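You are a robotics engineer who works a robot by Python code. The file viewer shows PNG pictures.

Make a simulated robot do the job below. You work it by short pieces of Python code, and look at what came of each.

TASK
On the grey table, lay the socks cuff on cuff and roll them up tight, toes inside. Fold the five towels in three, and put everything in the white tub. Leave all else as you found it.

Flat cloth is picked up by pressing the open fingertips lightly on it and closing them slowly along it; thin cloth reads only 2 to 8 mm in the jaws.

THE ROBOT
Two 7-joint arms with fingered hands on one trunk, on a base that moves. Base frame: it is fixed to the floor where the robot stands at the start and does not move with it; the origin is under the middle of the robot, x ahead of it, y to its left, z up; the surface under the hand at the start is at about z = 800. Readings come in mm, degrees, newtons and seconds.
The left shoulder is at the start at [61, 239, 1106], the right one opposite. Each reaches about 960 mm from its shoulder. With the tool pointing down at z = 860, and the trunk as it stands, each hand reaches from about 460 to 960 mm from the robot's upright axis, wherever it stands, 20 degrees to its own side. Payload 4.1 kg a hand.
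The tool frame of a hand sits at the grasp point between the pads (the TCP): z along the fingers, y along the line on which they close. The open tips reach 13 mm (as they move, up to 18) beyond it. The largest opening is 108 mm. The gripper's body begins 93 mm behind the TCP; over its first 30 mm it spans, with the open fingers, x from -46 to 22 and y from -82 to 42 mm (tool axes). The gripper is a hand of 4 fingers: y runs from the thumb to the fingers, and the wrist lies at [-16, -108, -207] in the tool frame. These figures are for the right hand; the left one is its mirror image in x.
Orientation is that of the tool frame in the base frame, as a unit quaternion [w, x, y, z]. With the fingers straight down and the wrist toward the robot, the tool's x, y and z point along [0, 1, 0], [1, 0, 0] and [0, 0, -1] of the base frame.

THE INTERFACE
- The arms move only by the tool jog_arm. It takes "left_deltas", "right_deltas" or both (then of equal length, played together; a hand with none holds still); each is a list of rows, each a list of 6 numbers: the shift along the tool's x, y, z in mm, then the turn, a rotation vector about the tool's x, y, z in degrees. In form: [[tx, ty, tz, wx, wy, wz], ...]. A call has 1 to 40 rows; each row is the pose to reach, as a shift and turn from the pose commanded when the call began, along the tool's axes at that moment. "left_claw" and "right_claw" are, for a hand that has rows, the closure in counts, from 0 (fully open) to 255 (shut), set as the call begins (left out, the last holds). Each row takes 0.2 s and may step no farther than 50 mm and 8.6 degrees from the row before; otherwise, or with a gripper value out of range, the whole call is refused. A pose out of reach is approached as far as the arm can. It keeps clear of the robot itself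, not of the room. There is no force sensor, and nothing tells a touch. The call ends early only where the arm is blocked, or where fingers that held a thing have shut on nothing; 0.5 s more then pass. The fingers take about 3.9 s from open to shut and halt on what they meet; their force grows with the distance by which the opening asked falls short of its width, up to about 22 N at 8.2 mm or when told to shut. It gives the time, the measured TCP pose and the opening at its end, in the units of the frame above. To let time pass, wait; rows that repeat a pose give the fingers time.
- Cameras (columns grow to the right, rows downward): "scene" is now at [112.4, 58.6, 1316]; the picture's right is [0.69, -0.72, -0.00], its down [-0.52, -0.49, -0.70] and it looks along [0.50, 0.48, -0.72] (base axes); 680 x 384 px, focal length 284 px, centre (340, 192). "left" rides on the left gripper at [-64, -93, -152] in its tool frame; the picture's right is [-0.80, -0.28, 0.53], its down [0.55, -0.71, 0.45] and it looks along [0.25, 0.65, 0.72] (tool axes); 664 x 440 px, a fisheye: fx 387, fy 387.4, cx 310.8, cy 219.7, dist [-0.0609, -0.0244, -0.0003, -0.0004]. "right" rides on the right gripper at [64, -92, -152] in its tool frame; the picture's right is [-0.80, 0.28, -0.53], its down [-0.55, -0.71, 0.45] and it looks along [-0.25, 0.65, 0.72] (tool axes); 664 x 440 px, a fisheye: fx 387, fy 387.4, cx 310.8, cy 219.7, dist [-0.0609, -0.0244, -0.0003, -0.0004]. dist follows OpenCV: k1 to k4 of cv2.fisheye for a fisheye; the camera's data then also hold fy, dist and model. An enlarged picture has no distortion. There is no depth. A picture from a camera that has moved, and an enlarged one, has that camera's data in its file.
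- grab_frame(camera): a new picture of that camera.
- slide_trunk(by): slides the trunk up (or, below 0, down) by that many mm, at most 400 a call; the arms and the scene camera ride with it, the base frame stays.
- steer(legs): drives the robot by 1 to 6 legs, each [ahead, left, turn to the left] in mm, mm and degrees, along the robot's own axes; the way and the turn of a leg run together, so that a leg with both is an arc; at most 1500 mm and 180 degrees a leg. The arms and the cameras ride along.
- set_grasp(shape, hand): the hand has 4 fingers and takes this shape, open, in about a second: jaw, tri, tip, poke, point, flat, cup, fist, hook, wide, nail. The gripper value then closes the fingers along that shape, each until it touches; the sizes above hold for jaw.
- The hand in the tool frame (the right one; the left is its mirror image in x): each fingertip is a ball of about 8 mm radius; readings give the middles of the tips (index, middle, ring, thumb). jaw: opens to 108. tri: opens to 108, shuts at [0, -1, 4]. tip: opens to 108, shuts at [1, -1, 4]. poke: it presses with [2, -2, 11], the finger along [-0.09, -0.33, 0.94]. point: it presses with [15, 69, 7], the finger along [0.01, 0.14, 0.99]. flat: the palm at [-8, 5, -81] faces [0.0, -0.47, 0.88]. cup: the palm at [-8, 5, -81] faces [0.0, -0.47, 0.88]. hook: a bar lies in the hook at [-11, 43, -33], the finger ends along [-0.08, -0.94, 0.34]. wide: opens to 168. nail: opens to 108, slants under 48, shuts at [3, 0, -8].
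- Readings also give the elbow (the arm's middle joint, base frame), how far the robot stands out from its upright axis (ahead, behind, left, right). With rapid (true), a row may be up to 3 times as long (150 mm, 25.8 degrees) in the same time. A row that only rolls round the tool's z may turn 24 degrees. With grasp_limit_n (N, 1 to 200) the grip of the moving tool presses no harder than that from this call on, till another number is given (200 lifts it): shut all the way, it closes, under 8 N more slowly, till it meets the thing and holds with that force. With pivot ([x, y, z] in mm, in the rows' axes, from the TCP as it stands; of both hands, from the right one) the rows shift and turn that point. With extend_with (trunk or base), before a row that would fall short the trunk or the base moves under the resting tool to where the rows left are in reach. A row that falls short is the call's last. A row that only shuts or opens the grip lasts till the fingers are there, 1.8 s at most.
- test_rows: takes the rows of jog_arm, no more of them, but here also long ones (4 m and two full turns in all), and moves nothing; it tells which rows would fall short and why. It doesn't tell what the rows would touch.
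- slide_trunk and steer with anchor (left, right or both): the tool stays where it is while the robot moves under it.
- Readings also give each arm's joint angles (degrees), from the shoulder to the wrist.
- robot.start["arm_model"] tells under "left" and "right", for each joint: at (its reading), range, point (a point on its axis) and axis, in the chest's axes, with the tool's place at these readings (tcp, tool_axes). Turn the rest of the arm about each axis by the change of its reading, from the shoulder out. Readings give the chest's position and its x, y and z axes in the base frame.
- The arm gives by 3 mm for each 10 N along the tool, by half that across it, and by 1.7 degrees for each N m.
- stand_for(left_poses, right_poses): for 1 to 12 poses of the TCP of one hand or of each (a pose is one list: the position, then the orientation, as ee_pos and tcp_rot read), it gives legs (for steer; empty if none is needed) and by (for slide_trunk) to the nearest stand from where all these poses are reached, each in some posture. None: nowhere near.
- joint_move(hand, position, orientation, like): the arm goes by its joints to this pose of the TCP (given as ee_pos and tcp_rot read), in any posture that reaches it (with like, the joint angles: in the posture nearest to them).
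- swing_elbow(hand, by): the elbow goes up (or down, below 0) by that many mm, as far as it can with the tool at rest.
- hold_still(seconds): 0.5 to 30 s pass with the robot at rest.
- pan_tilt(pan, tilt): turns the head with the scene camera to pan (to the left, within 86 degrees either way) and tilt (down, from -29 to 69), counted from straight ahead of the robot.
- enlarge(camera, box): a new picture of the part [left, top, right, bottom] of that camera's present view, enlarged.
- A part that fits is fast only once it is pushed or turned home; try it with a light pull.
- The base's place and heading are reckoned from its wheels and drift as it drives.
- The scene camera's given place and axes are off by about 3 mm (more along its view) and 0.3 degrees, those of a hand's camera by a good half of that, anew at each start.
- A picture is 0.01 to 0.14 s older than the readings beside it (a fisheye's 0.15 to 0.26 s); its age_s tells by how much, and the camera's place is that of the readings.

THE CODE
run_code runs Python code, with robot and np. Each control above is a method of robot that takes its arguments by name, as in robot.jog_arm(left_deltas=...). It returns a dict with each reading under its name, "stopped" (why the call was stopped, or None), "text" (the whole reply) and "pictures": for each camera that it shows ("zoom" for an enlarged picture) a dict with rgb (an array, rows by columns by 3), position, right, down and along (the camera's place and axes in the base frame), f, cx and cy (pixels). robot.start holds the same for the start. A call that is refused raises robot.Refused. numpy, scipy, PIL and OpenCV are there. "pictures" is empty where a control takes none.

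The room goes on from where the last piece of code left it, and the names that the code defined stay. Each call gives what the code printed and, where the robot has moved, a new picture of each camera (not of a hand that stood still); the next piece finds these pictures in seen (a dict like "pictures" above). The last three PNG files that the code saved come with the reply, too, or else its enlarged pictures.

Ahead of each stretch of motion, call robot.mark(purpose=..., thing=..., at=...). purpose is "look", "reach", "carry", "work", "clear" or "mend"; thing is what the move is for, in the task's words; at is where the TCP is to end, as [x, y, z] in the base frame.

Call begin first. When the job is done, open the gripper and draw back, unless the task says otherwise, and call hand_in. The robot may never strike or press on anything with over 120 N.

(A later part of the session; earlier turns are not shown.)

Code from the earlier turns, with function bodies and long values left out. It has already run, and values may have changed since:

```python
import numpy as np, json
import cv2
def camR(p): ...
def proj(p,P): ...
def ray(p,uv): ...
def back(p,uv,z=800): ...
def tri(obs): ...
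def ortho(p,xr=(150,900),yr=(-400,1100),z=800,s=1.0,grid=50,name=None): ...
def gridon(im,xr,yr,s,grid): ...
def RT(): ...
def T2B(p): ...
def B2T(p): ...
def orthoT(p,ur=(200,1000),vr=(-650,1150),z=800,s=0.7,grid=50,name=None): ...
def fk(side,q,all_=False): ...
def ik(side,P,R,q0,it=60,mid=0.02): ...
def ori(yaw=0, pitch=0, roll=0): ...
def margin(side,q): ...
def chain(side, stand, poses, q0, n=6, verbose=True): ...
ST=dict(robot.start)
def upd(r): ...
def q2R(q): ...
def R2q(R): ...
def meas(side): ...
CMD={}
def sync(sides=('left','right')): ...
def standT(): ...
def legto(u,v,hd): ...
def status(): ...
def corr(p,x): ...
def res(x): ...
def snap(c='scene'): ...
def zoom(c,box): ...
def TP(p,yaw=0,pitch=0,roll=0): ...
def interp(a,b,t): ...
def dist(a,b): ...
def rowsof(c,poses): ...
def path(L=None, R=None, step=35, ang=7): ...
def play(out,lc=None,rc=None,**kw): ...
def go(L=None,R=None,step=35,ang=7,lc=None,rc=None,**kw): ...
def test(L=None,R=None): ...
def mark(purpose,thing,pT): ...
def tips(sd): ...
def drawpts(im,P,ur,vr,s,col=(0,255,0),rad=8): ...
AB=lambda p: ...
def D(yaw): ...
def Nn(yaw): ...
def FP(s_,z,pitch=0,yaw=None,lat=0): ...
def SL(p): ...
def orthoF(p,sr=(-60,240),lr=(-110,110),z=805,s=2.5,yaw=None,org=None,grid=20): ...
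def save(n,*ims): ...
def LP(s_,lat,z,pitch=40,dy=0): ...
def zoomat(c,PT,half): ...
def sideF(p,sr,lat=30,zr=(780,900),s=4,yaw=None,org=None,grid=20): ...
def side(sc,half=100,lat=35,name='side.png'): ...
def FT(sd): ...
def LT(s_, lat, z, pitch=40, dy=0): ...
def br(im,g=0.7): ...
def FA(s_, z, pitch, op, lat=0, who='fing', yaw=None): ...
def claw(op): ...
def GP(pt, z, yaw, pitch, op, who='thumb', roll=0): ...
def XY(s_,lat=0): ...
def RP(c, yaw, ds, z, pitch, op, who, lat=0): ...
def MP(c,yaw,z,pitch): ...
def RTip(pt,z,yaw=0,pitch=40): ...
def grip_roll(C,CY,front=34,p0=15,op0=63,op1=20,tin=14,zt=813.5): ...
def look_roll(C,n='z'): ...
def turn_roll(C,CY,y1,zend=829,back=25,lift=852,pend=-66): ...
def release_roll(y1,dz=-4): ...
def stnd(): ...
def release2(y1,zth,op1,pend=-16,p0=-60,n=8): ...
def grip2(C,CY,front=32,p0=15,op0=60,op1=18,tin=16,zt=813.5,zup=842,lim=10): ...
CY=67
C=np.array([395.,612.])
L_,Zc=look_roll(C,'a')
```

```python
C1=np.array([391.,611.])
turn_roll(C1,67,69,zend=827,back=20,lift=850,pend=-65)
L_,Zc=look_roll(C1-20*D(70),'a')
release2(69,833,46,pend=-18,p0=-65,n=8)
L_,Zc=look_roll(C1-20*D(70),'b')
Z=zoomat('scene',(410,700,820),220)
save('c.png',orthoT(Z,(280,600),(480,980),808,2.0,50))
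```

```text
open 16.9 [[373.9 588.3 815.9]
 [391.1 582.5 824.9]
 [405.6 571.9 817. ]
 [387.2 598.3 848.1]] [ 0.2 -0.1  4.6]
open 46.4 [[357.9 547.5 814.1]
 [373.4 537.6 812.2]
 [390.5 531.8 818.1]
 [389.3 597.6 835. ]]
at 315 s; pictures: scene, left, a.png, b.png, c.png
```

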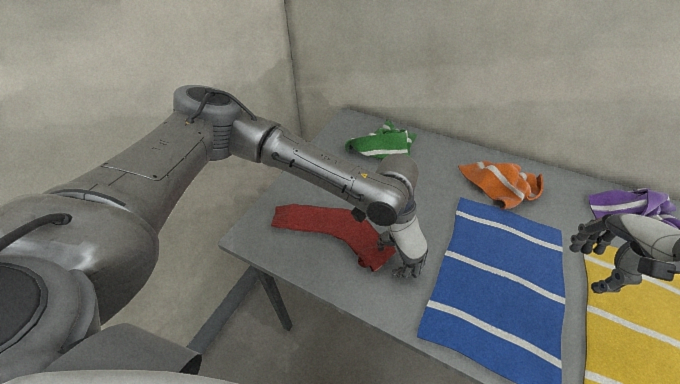

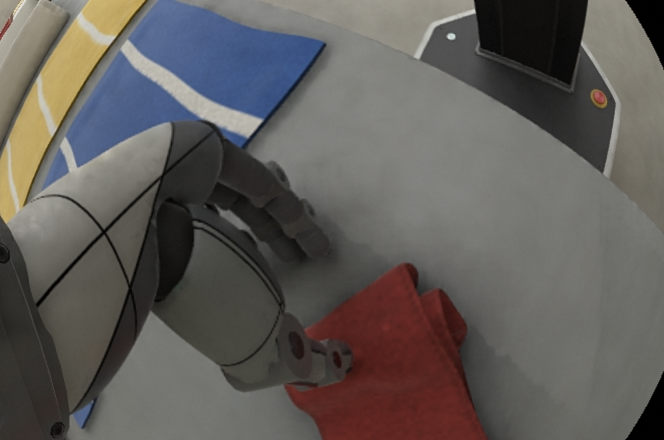

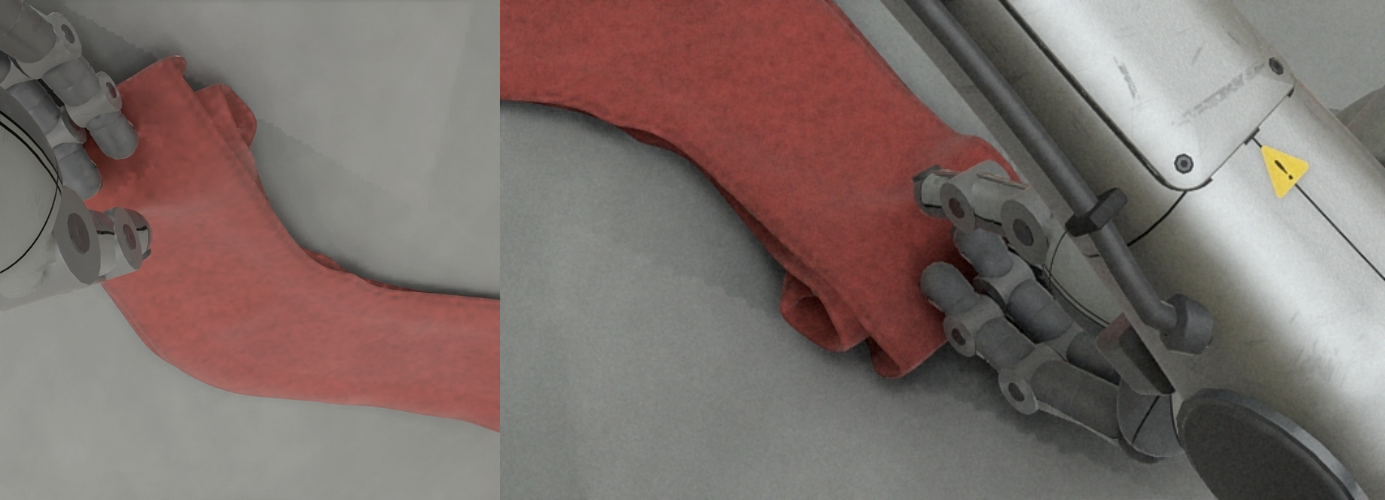

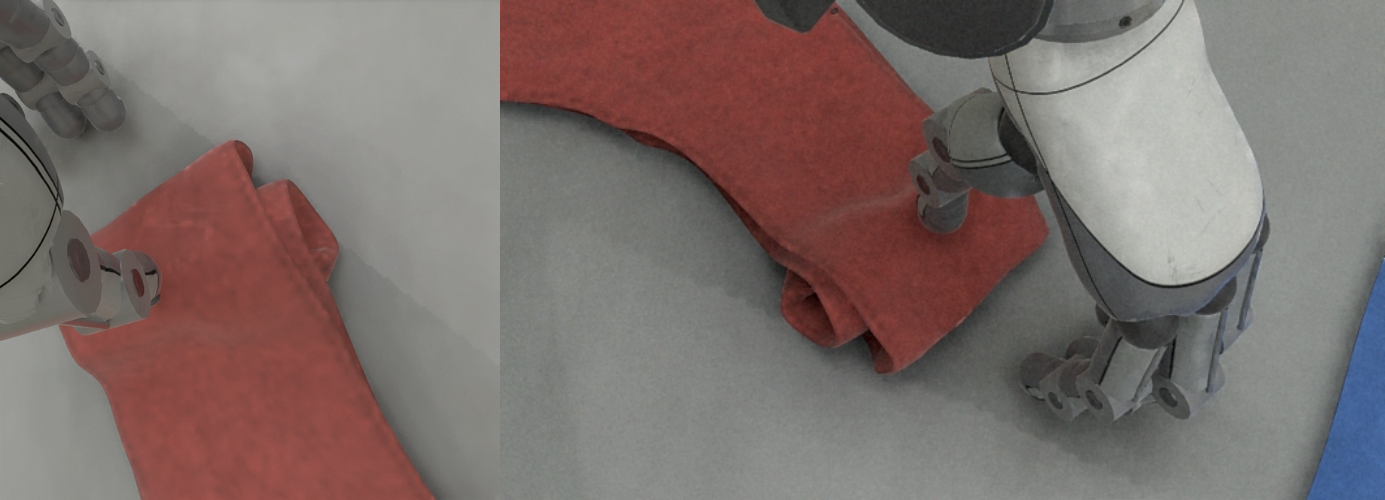

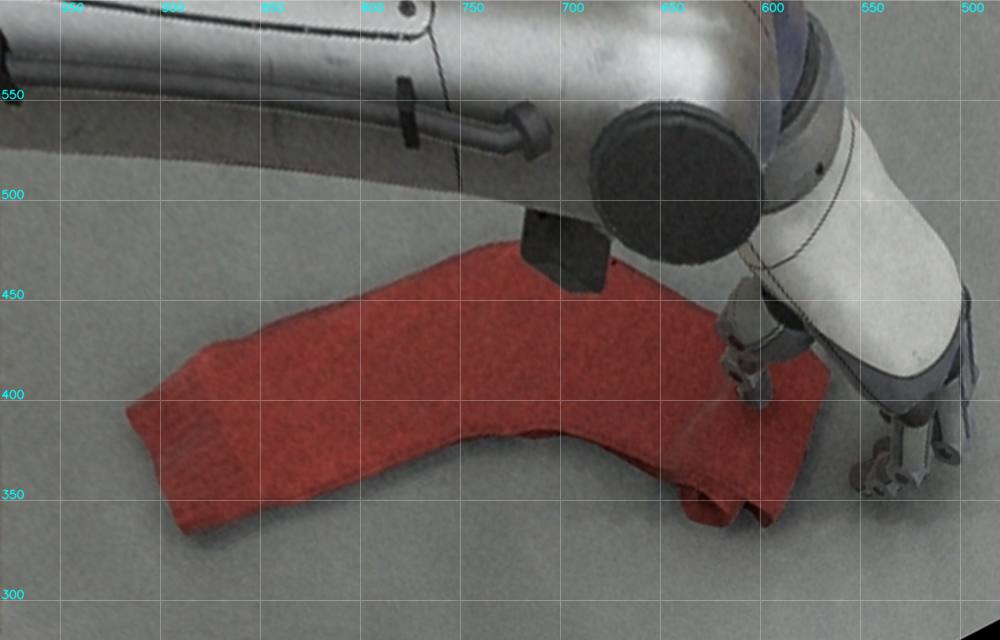

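```python
def grip3(C,CY,front=34,p0=5,op0=62,ope=6,tin=16,zt=813.5,zup=842,lim=8,first=True):
    W=[RP(C,CY,front-10,zup,p0-10,op0-10,'thumb'),RP(C,CY,front+1,zup-8,p0-3,op0,'thumb'),RP(C,CY,front,zt,2,op0,'thumb')]
    go(L=W,step=[12,12,11],ang=6,lc=claw(op0))
    n=int(np.ceil((op0-ope)/5.6)); rows=[RP(C,CY,front-(front-tin)*(i+1)/n,zt,2+(p0-2)*(i+1)/n,max(ope,op0-5.6*(i+0.5)),'thumb') for i in range(n)]
    play({'left':rows+[rows[-1]]},lc=255,grasp_limit_n=lim)
    print('open',ST['left_opening'],tips('left'),B2T(meas('left')[0])-B2T(CMD['left'][0]))
CY=67; C=np.array([383.,606.])
mark('work','roll the socks, toes inside',(385,610,818))
grip3(C,CY,front=34,p0=7,tin=22)
L_,Zc=look_roll(C,'a')
```

```text
open 0.0 [[374.1 612.5 816.9]
 [392.8 603.6 815.5]
 [409.9 600.9 820.3]
 [393.6 629.2 813. ]] [-0.8 -1.5  1.9]
at 321 s; pictures: scene, left, a.png
```

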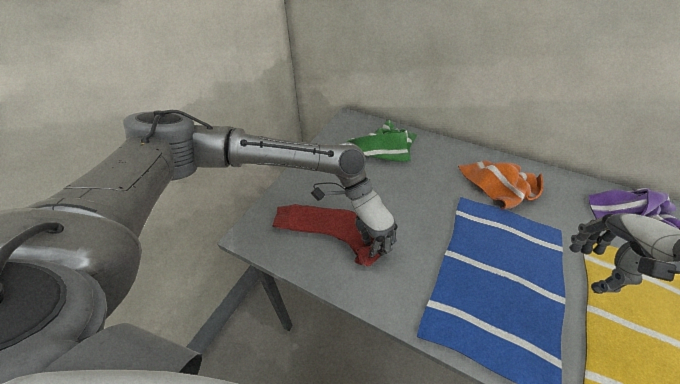

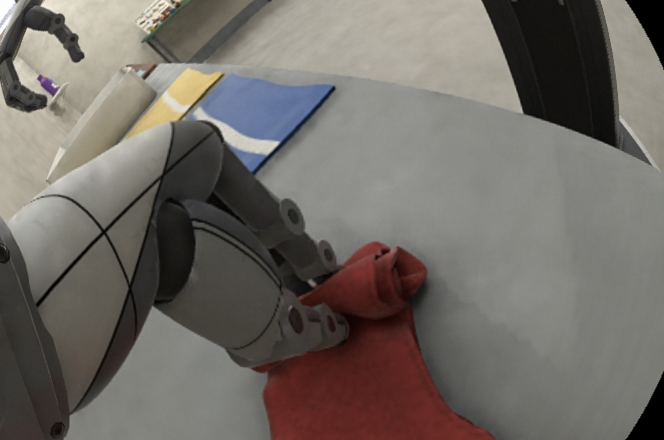

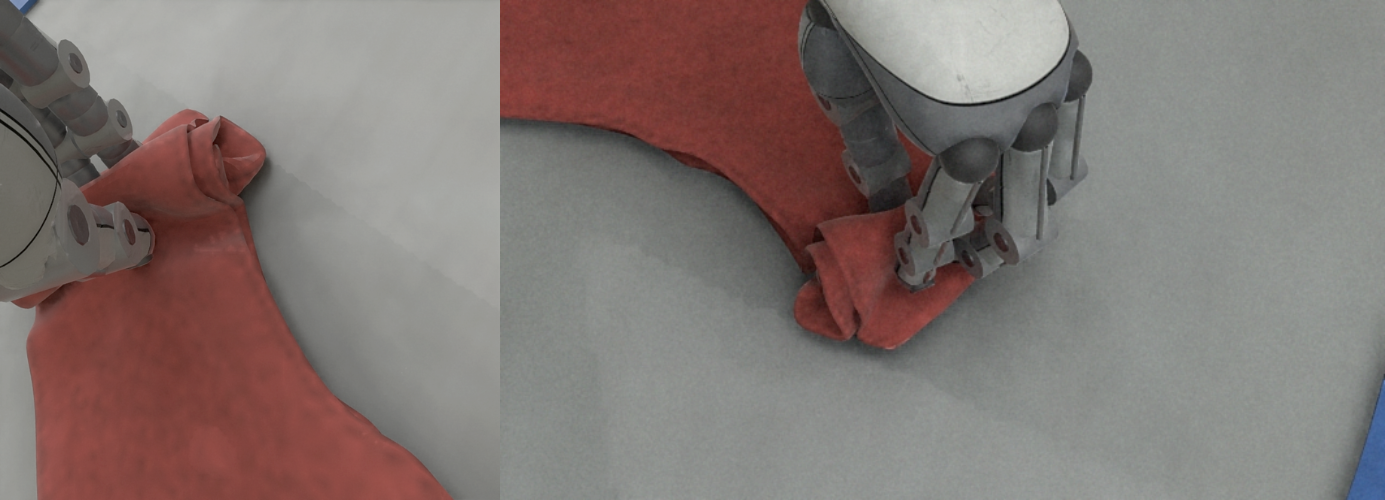

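```python
C1=np.array([386.,616.])
turn_roll(C1,67,70,zend=824,back=28,lift=852,pend=-62)
L_,Zc=look_roll(C1-20*D(70),'a')
```

```text
open 0.0 [[366.5 590.8 821.7]
 [385.1 584.5 821.1]
 [400.1 576.3 825.3]
 [380.3 596.5 840.8]] [-0.3 -0.8  1.8]
at 326 s; pictures: scene, left, a.png
```

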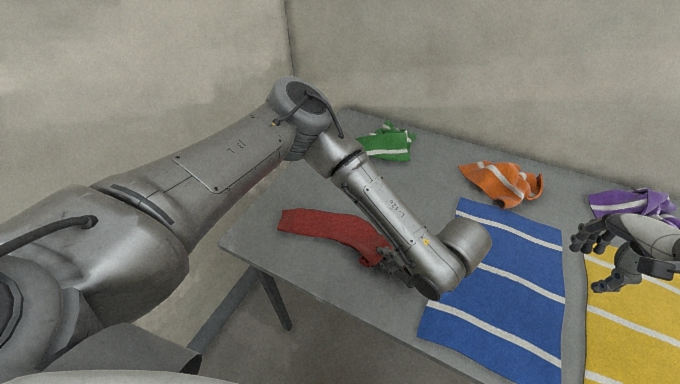

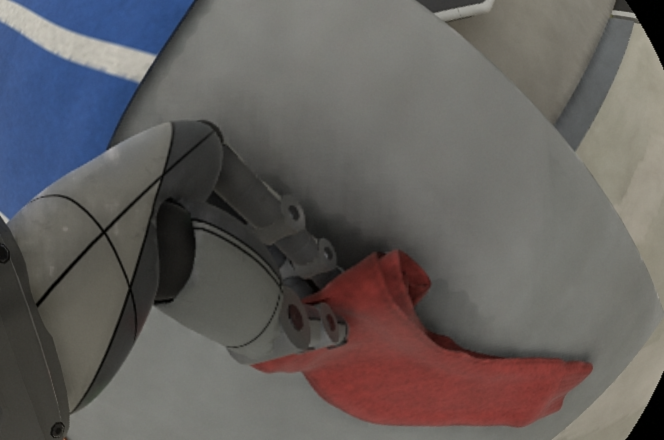

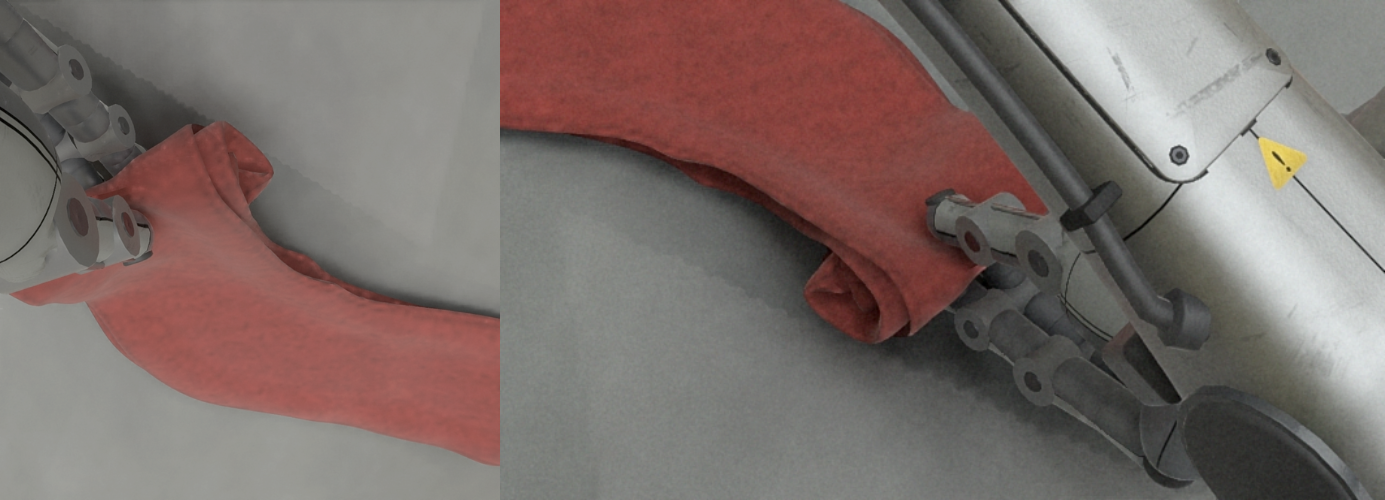

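```python
release2(70,832,46,pend=-16,p0=-62,n=9)
L_,Zc=look_roll((380,595),'a')
save('b.png',br(orthoT(Zc,(310,460),(530,710),815,5.0,20),.7))
Z=zoomat('scene',(410,700,820),220)
save('c.png',orthoT(Z,(280,600),(480,980),808,2.0,50))
```

```text
open 46.9 [[351.7 544.3 816.1]
 [369.7 537.1 815.8]
 [387.  531.  819.1]
 [383.7 595.7 834.2]]
at 328 s; pictures: scene, left, a.png, b.png, c.png
```

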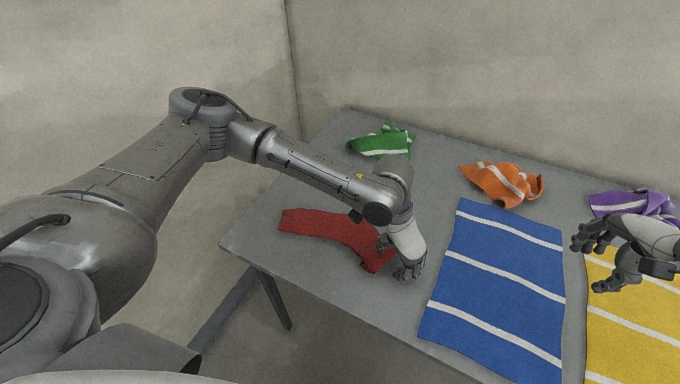

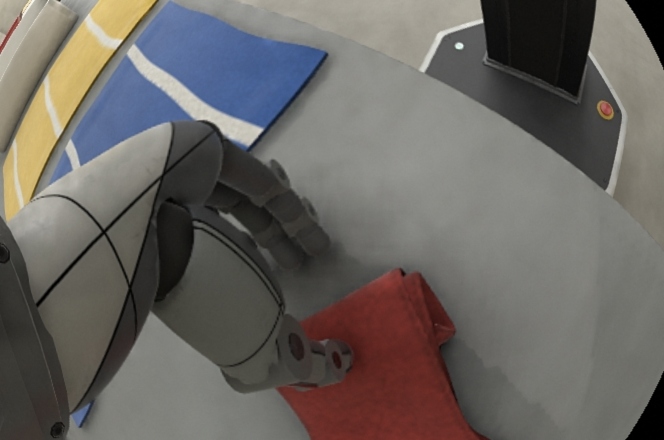

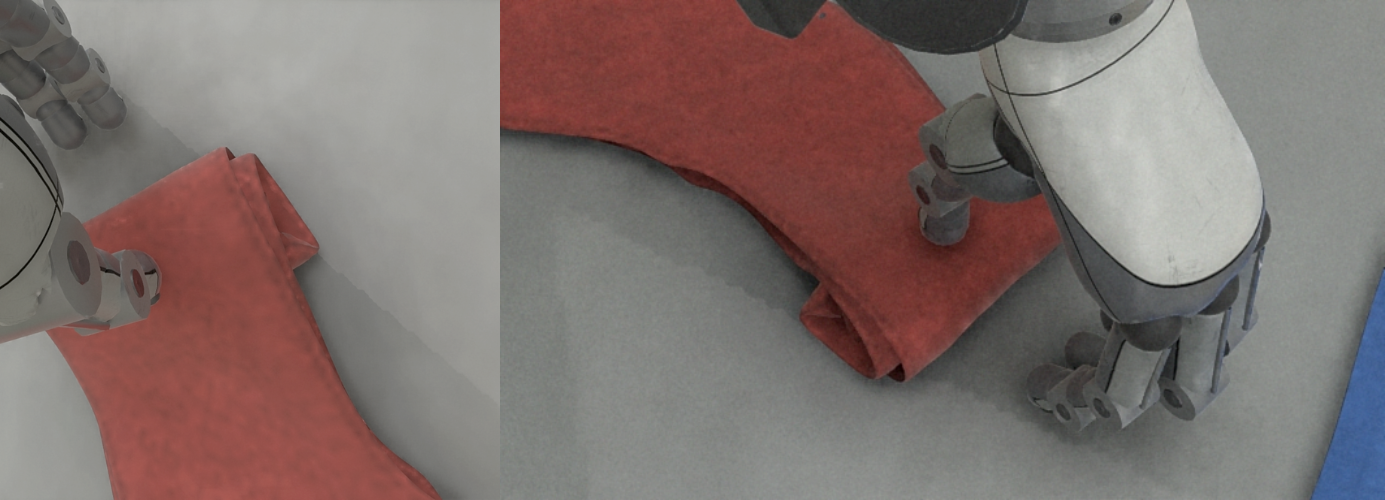

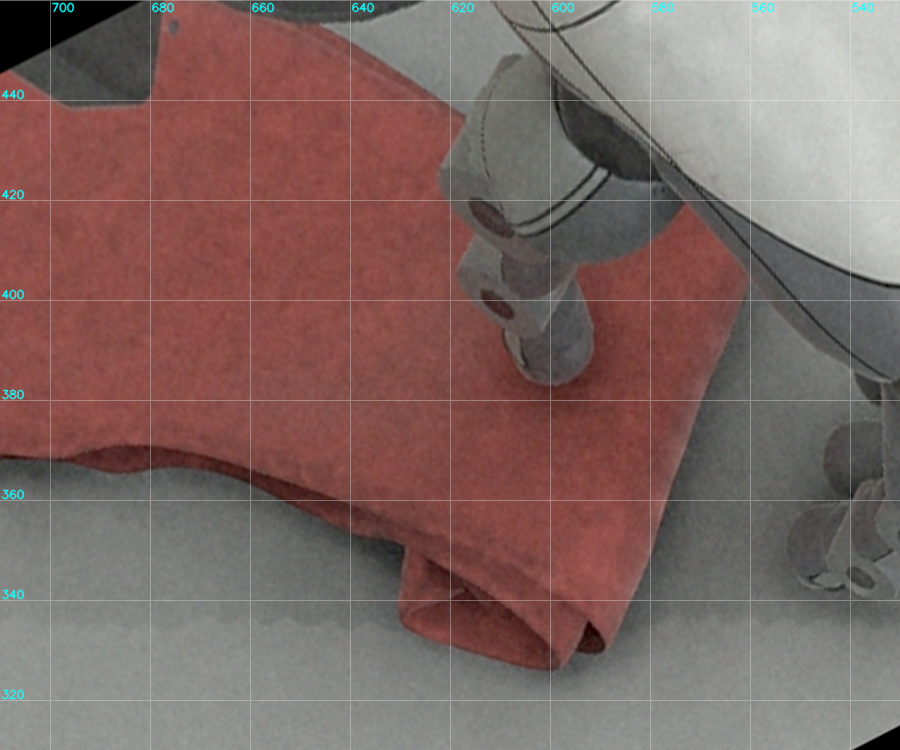

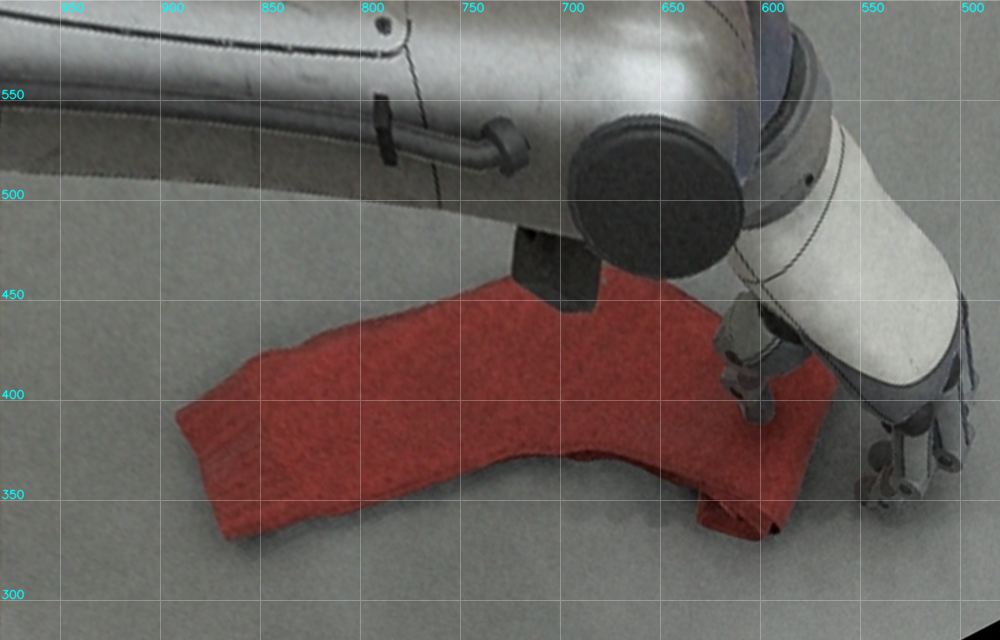

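```python
mark('reach','sock roll, with the flat hand',(400,640,900))
P0=B2T(CMD['left'][0])
go(L=[TP((P0[0],P0[1]+4,P0[2]+22),-110,-12),TP((400,635,905),-111,14)],step=[12,22],ang=6.5)
r=upd(robot.set_grasp(shape='flat',hand='left')); print(r['text'][:1200])
status(); print(ST['left_fingertips']); print(tips('left'))
Z=zoomat('scene',(410,660,880),200)
save('a.png',cv2.resize(br(Z['rgb'],.7),None,fx=1.6,fy=1.6))
```

```text
t: 330.6
left_ee_pos: [208.9, 719.8, 907.2]
left_tcp_rot: [0.123, 0.992, -0.042, -0.005]
left_opening: 0.0
left_shape: flat
left_fingertips: [[-12.1, 101.5, -24.7], [12.3, 110.8, -16.9], [35.1, 101.6, -21.7], [-13.6, 50.2, -26.5]]
left_joint angles: [61.5, 51.6, -65.7, 105.4, 123.4, -62.0, -69.6]
left_elbow: [-68.0, 1018.0, 1156.0]
right_ee_pos: [331.2, 363.1, 1000.5]
right_tcp_rot: [-0.001, 0.49, 0.872, 0.003]
right_opening: 53.9
right_shape: jaw
right_fingertips: [[7.9, 35.0, 4.0], [-10.1, 34.7, 3.1], [-26.5, 35.5, -0.1], [-2.3, -34.2, 3.1]]
right_joint angles: [59.3, 94.6, -62.0, 134.9, -119.3, 57.0, -117.7]
right_elbow: [213.0, -26.0, 1305.0]
trunk travel left (down, up): [-736.0, 204.0]
robot x, y, heading: [-220.5, 432.1, 25.4]
stands out: [660.0, 290.0, 530.0, 680.0]
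chest position: [-213.5, 434.2, 1228.2]
chest axes: [[0.9027, 0.4303, -0.0036], [-0.4303, 0.9027, 0.0008], [0.0036, 0.0008, 1.0]]
head pan, tilt: [17.9, 48.0]
t 330.6 stand [-92.9 476.1   9.4] chest z 1228.2 out [660.0, 290.0, 530.0, 680.0]
left [399.2 634.3 907.2] yaw -111 pitch 14 open 0.0 cmd-err [-0.8 -0.7  2.2] q [ 62.  52. -66. 105. 123. -62. -70.] elb [ 215.  997. 1156.]
right [ 418.5  257.7 1000.5] yaw 15 pitch 0 open 53.9 cmd-err [-1.5 -2.3  0.5] q [  59.   95.  -62.  135. -119.   57. -118.] elb [ 198.  -84. 1305.]
[[-12.1, 101.5, -24.7], [12.3, 110.8, -16.9], [35.1, 101.6, -21.7], [-13.6, 50.2, -26.5]]
[[355.  552.3 955.9]
 [373.9 533.4 950.7]
 [398.8 534.7 953.1]
 [371.5 599.7 945.2]]
at 331 s; pictures: scene, left, a.png
```

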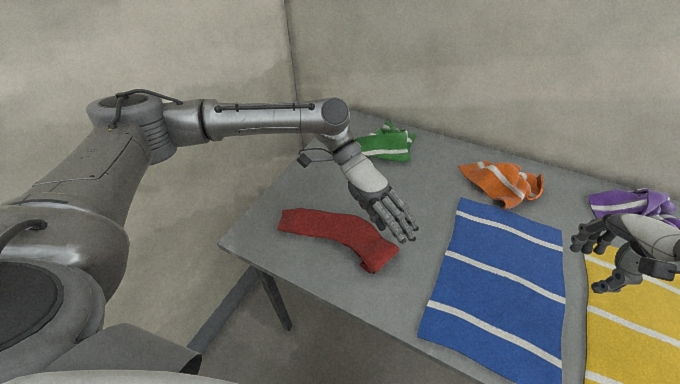

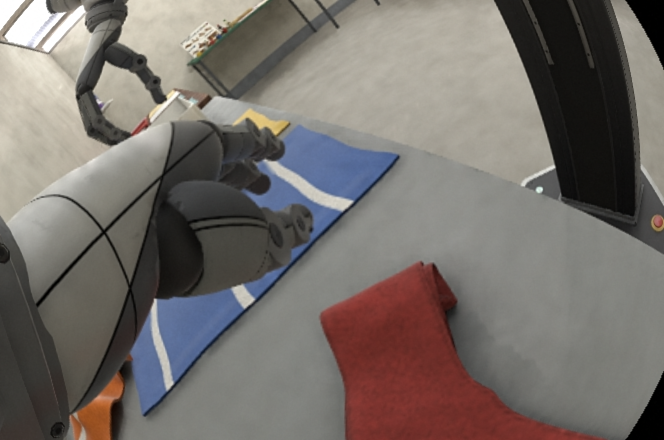

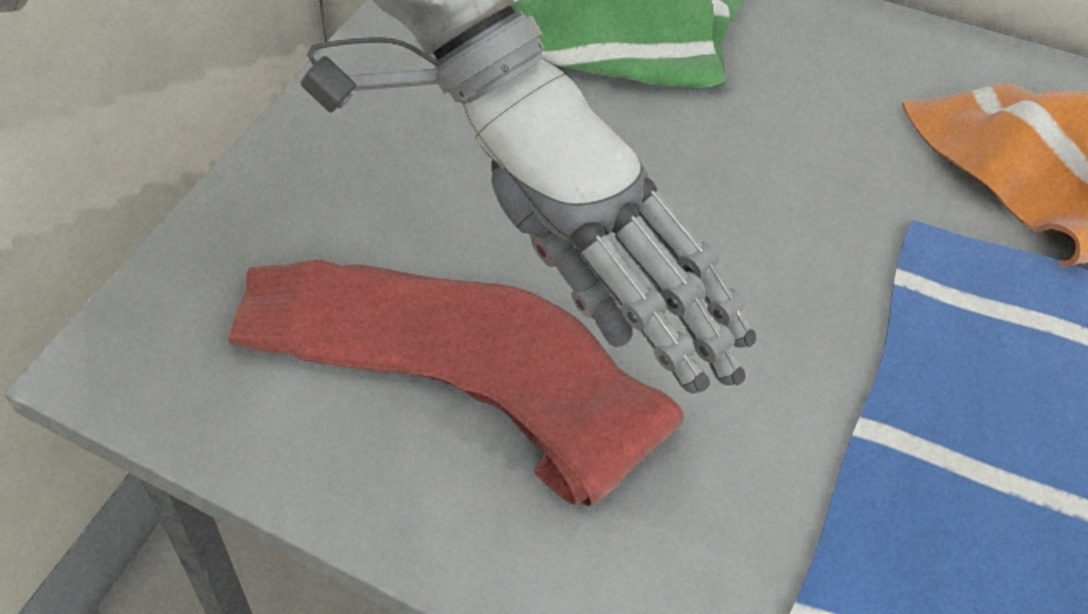

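```python
A=zoom('left',[120,90,340,310]); save('a.png',cv2.resize(br(A['rgb'],.55),None,fx=1.5,fy=1.5))
Z2=zoomat('scene',(390,620,960),110); save('b.png',cv2.resize(br(Z2['rgb'],.7),None,fx=1.6,fy=1.6))
Z=zoomat('scene',(380,600,815),90); save('c.png',br(orthoT(Z,(310,470),(530,730),812,4.5,20),.7))
```

```text
at 331 s; pictures: a.png, b.png, c.png
```

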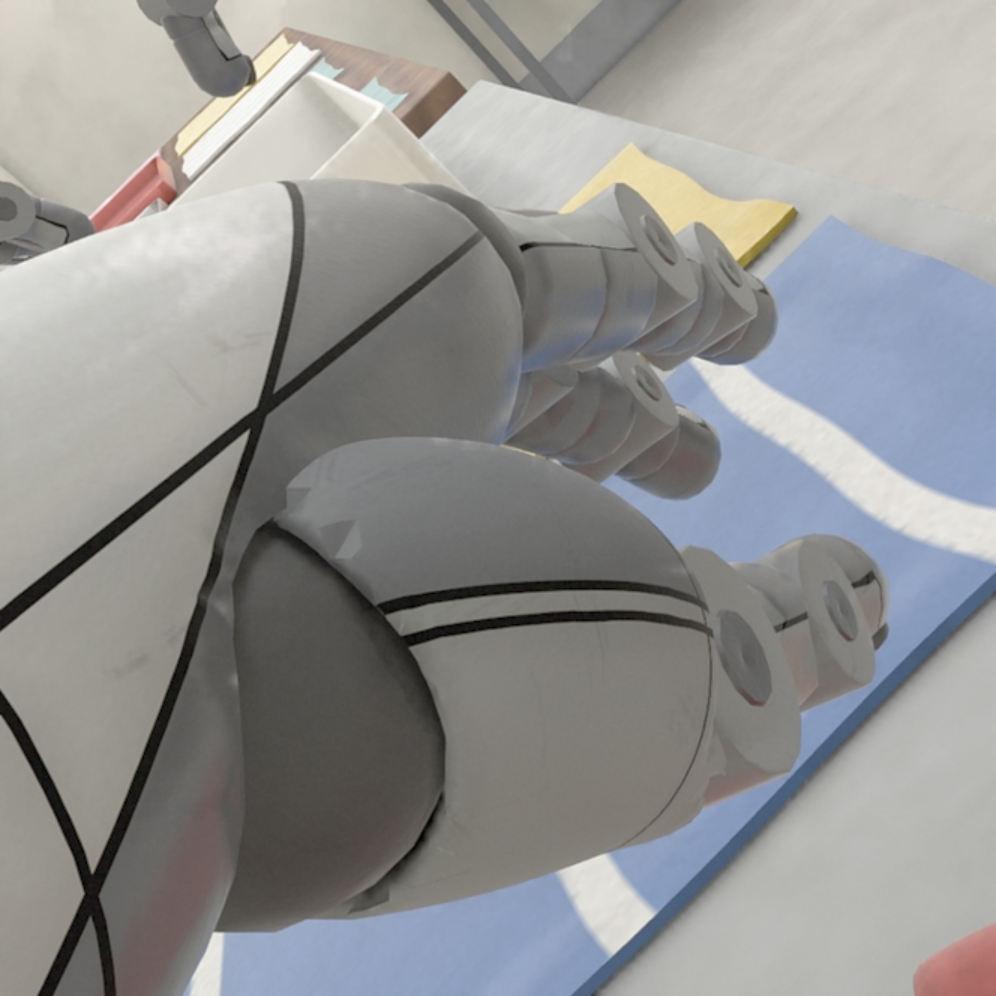

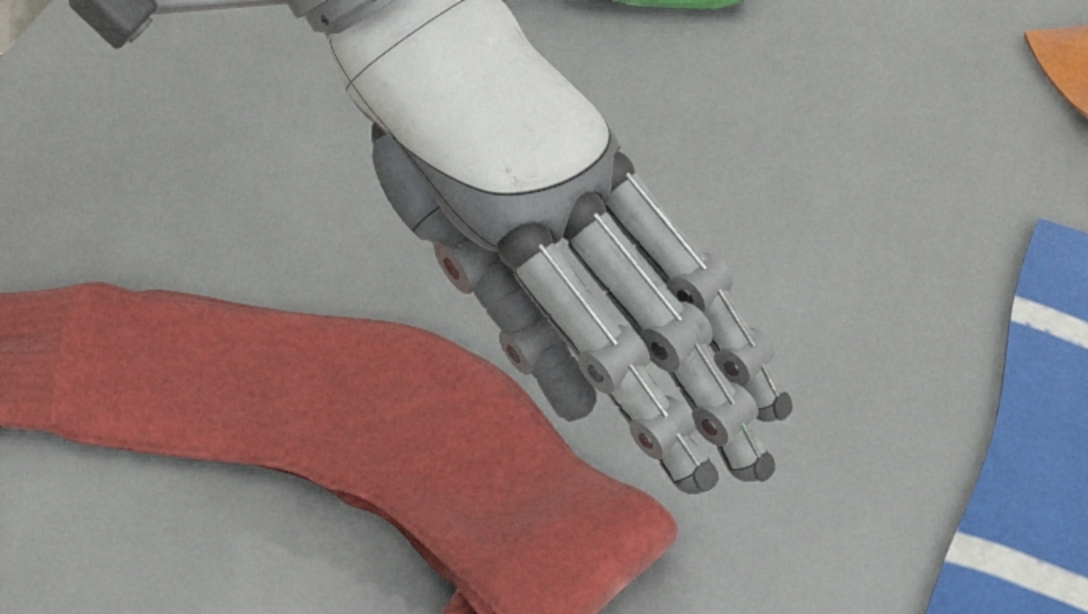

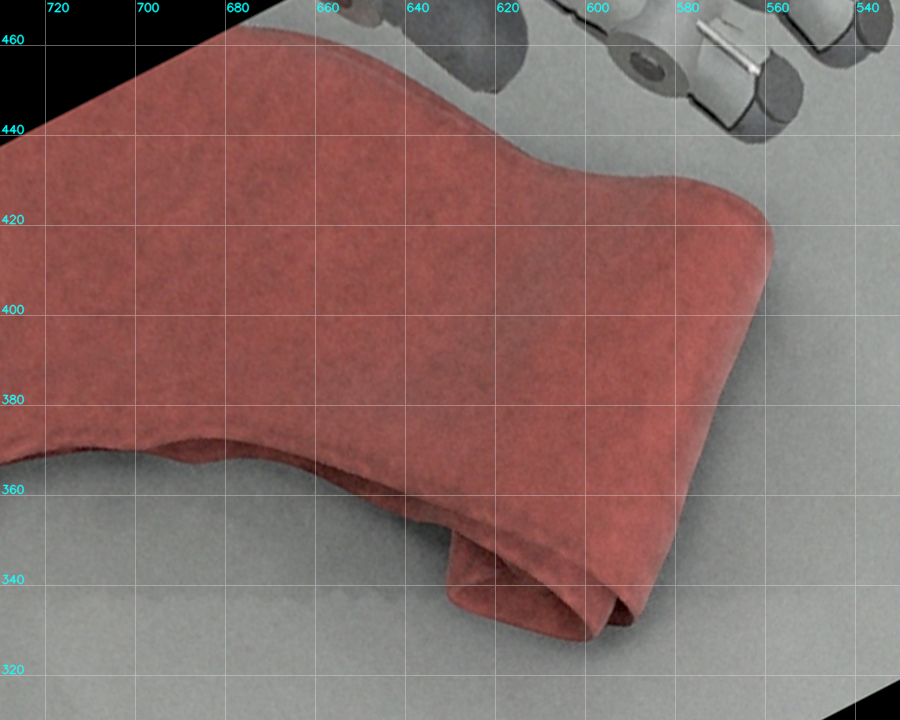

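```python
P,R=meas('left')
e=np.array([0,0.88,0.47]); e/=np.linalg.norm(e); nrm=np.array([0,-e[2],e[1]])
def hf(x): return np.array([x[0],x@e,x@nrm]).round(1)
for nm,a,b in [('thumb MP pin',(743,657),(451,267)),('thumb IP pin',(840,610),(513,352)),('idx PIP pin',(657,240),(596,372)),('idx DIP pin',(731,269),(645,438)),('mid DIP',(648,380),(710,427))]:
    X,er=tri([(A,np.array(a)/1.5),(Z2,np.array(b)/1.6)]); x=R.T@(X-P); print(nm,x.round(1),'x,along,down',hf(x),np.round(er,1))
for t in ST['left_fingertips']: print(hf(np.array(t)))
print('palm',hf(np.array([8,5,-81])),'wrist',hf(np.array([16,-108,-207])),'cam',hf(np.array([-64,-93,-152])))
```

```text
thumb MP pin [-17.4  -5.  -58. ] x,along,down [-17.4 -31.7 -48.8] [1. 1.]
thumb IP pin [-15.9  19.9 -28.9] x,along,down [-15.9   3.9 -34.9] [1.6 1.6]
idx PIP pin [-20.1  66.6 -51.9] x,along,down [-20.1  34.3 -77.2] [0.9 0.9]
idx DIP pin [-18.8  84.5 -30.2] x,along,down [-18.8  60.3 -66.4] [1.8 1.8]
mid DIP [  5.3  91.2 -19.4] x,along,down [  5.3  71.3 -60.1] [2.8 2.8]
[-12.1  77.9 -69.6]
[ 12.3  89.8 -67.1]
[ 35.1  79.4 -67. ]
[-13.6  31.8 -47. ]
palm [  8.  -33.7 -73.8] wrist [  16.  -192.8 -131.7] cam [ -64.  -153.6  -90.3]
at 331 s; pictures: none, as the robot has not moved
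```

```python
def FLP(c,z,yaw,pitch,roll=0,k=1):
    # flat left hand: point between the three finger pads (tip centres' mean) at c,z; yaw = direction of the fingers
    R=RT()@ori(yaw,pitch,roll); t=np.array([11.8,104.6,-21.1])
    return (T2B((c[0],c[1],z))-R@t,R)
CY=69; C=np.array([384.5,594.])
mark('work','roll the socks, toes inside',(385,640,800))
W=[FLP(C+6*D(CY),852,CY-180,6),FLP(C-2*D(CY),826,CY-180,5)]
print([B2T(w[0]).round() for w in W])
go(L=W,step=[26,9])
print(tips('left'),B2T(meas('left')[0])-B2T(CMD['left'][0]))
Z=zoomat('scene',(380,590,815),100); i1=br(orthoT(Z,(300,470),(490,730),812,3.,20),.7)
go(L=[FLP(C-46*D(CY),824,CY-180,5)],step=9)
print(tips('left'),B2T(meas('left')[0])-B2T(CMD['left'][0]))
Z=zoomat('scene',(380,590,815),100); i2=br(orthoT(Z,(300,470),(490,730),812,3.,20),.7)
save('a.png',i1,i2)
A=zoom('left',[200,120,460,380]); save('b.png',br(A['rgb'],.55))
Z=zoomat('scene',(410,700,820),220)
save('c.png',orthoT(Z,(280,600),(480,980),808,2.0,50))
```

```text
[array([412., 699., 820.]), array([409., 692., 796.])]
[[361.6 599.9 831.5]
 [379.8 581.7 827.6]
 [404.  582.1 833. ]
 [377.9 648.4 831.9]] [-0.7 -0.6  1. ]
[[345.6 558.8 830. ]
 [363.8 540.6 826.1]
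 [387.9 541.  831.5]
 [361.9 607.3 830.4]] [-1.  -0.7  1.5]
at 334 s; pictures: scene, left, a.png, b.png, c.png
```

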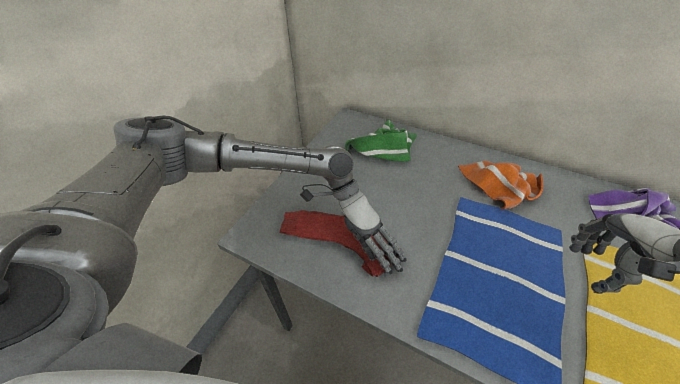

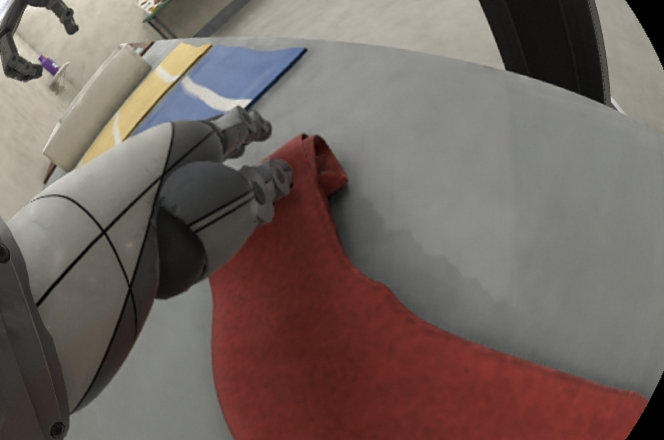

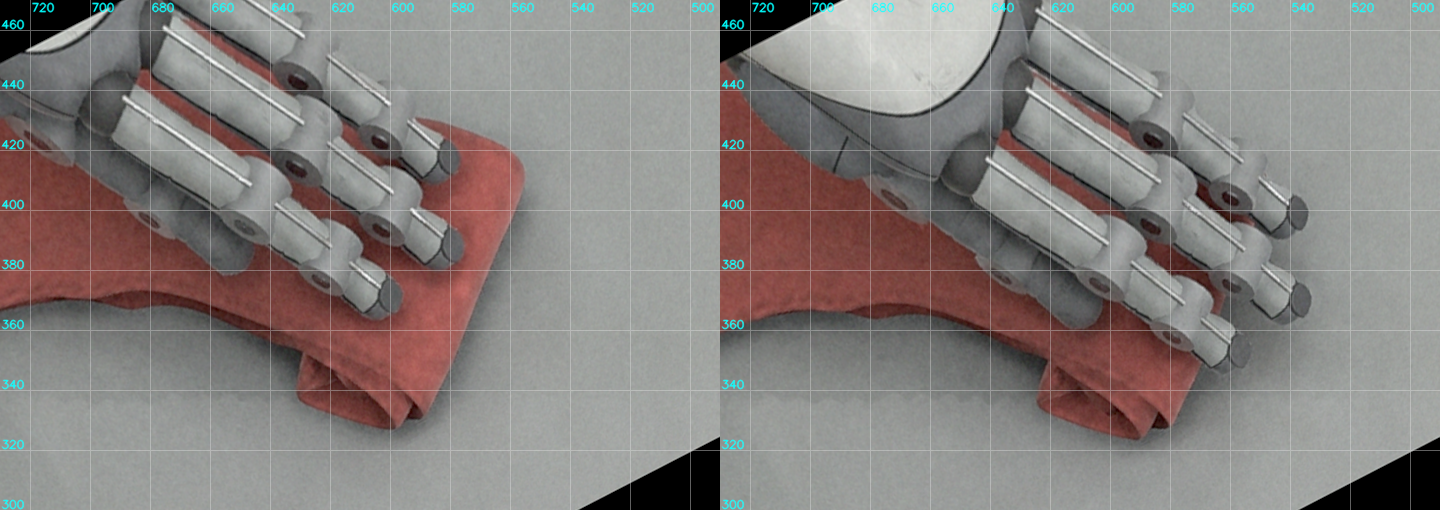

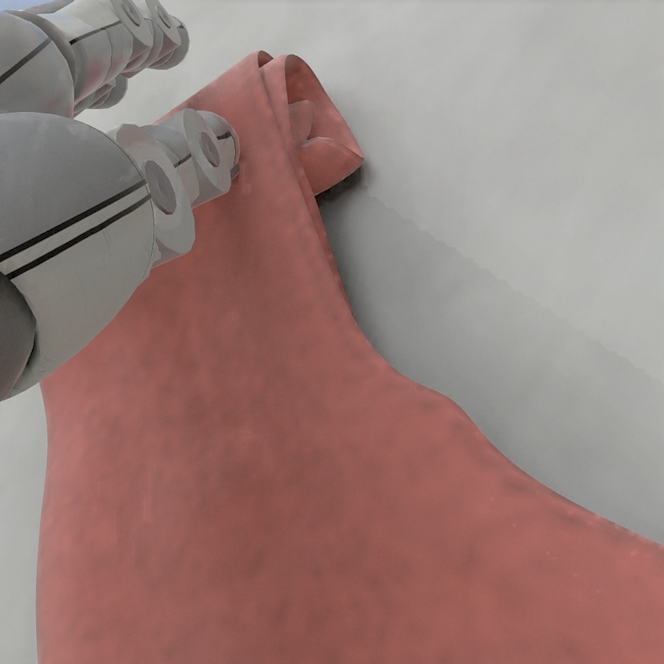

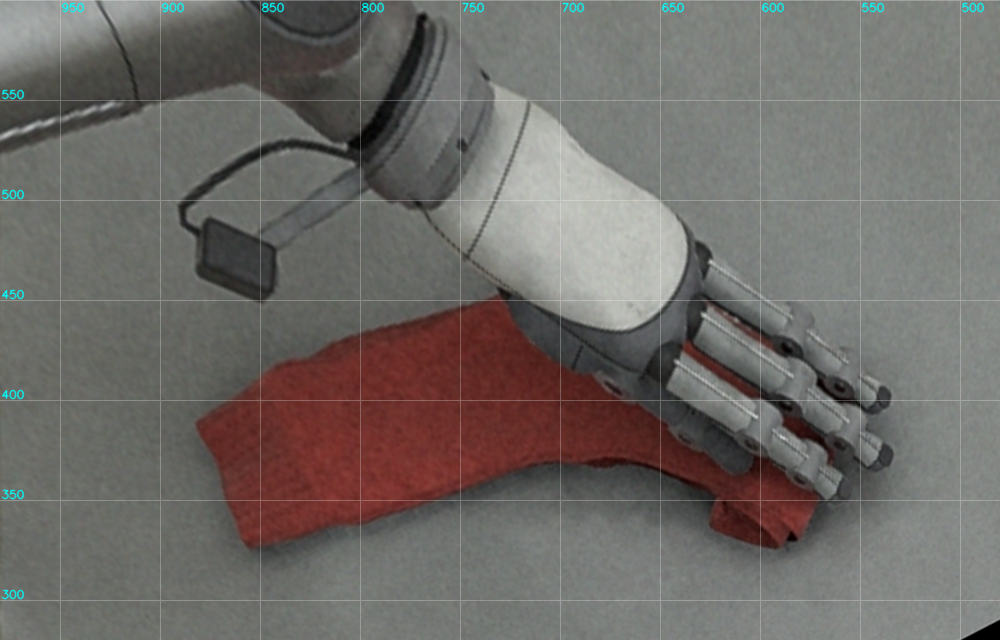

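```python
C=np.array([381.,586.])
go(L=[FLP(C-30*D(CY),838,CY-180,4),FLP(C+2*D(CY),836,CY-180,4),FLP(C+0*D(CY),816,CY-180,4)],step=[16,20,10])
print(tips('left'),B2T(meas('left')[0])-B2T(CMD['left'][0]))
Z=zoomat('scene',(380,590,815),100); i1=br(orthoT(Z,(300,470),(490,730),812,3.,20),.7)
go(L=[FLP(C-40*D(CY),814,CY-180,4)],step=8)
print(tips('left'),B2T(meas('left')[0])-B2T(CMD['left'][0]))
Z=zoomat('scene',(380,590,815),100); i2=br(orthoT(Z,(300,470),(490,730),812,3.,20),.7)
save('a.png',i1,i2)
A=zoom('left',[200,120,460,380]); save('b.png',br(A['rgb'],.55))
Z=zoomat('scene',(410,700,820),220)
save('c.png',orthoT(Z,(280,600),(480,980),808,2.0,50))
```

```text
[[358.  593.4 823.9]
 [376.7 574.4 819. ]
 [401.1 575.7 824. ]
 [375.1 642.  823.6]] [-0.7 -1.   1.6]
[[343.9 555.9 821.6]
 [362.  537.8 816.6]
 [387.  538.3 821.7]
 [361.  604.5 821.4]] [-0.4 -1.   1.5]
at 338 s; pictures: scene, left, a.png, b.png, c.png
```

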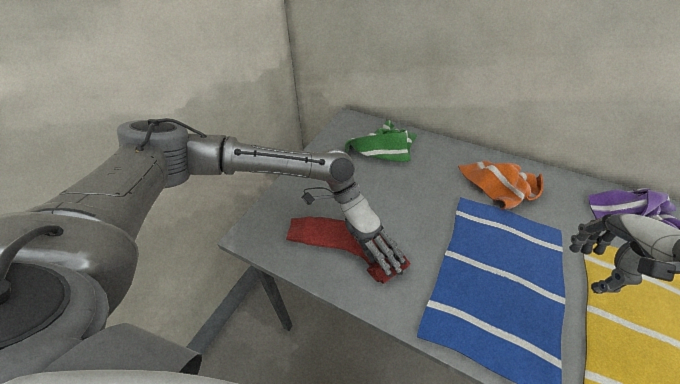

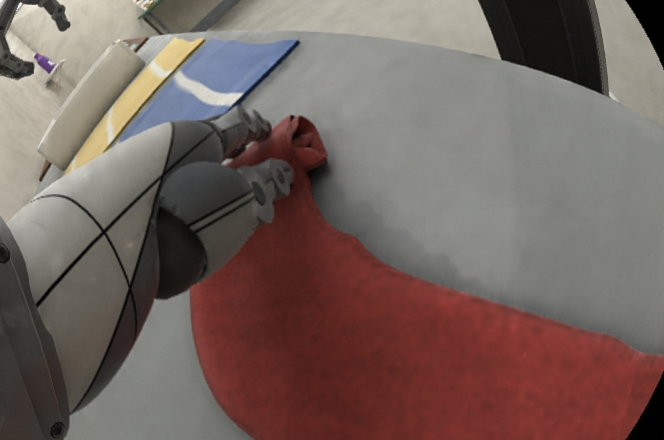

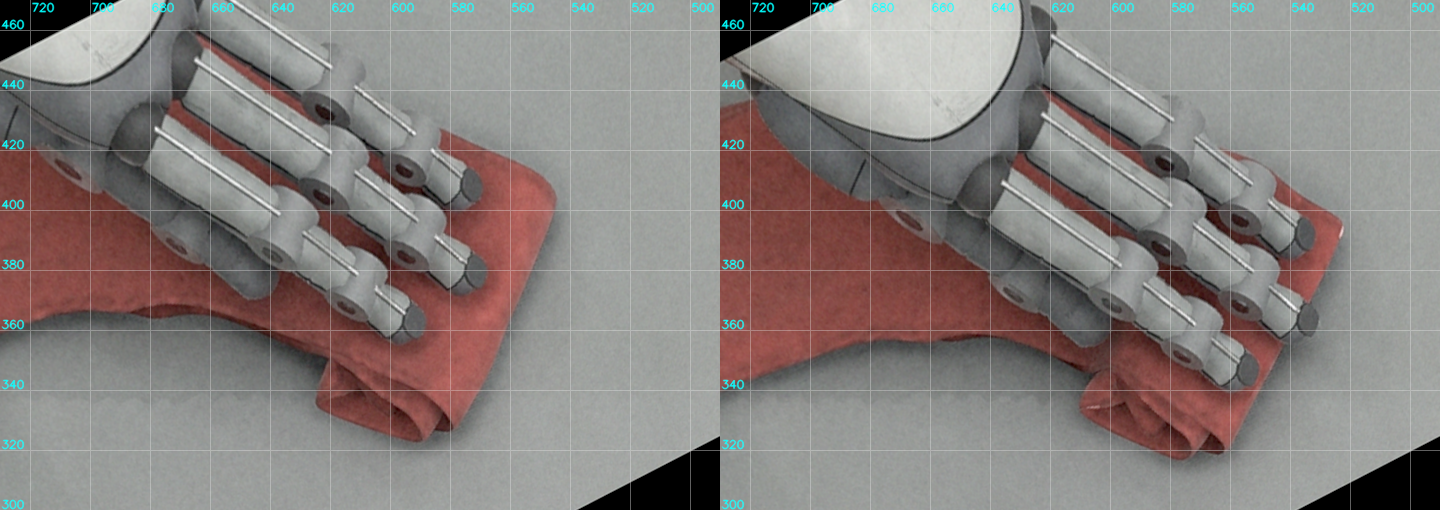

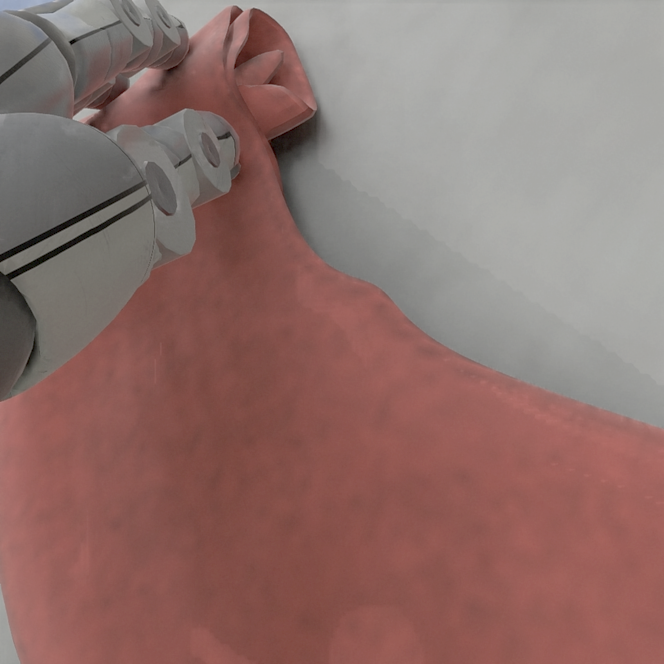

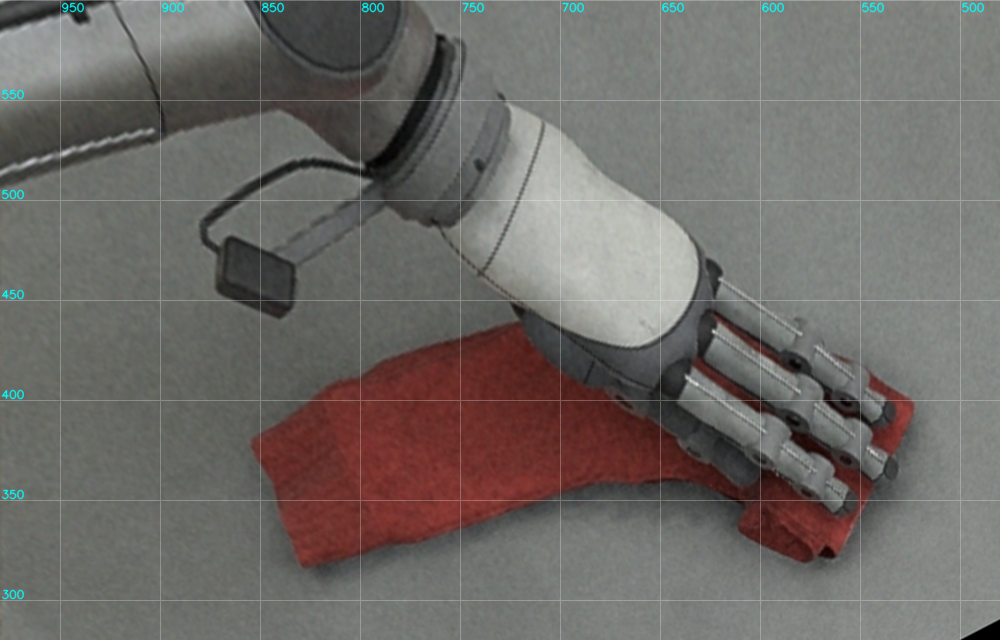

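```python
mark('reach','sock roll',(378,590,885))
P0=B2T(CMD['left'][0])
go(L=[TP((P0[0],P0[1],P0[2]+30),-111,4),TP((385,600,880),-114,2)],step=[16,28])
r=upd(robot.set_grasp(shape='jaw',hand='left'))
status(); print(tips('left'))
Z=zoomat('scene',(365,565,815),90); save('a.png',br(orthoT(Z,(290,460),(490,720),812,4.5,20),.7))
A=zoom('left',[250,150,500,400]); save('b.png',br(A['rgb'],.55))
```

```text
t 340.4 stand [-92.8 476.1   9.4] chest z 1229.5 out [620.0, 290.0, 500.0, 680.0]
left [384.6 598.9 881.9] yaw -114 pitch 2 open 106.0 cmd-err [-0.4 -1.1  1.9] q [ 67.  47. -75. 112. 107. -58. -56.] elb [ 246.  969. 1167.]
right [ 418.5  257.5 1000.4] yaw 15 pitch 0 open 53.9 cmd-err [-1.5 -2.5  0.4] q [  59.   94.  -62.  135. -120.   57. -118.] elb [ 199.  -84. 1306.]
[[350.5 544.  881.4]
 [366.6 533.5 879.8]
 [382.  524.  886.5]
 [413.4 646.4 876.5]]
at 340 s; pictures: scene, left, a.png, b.png
```

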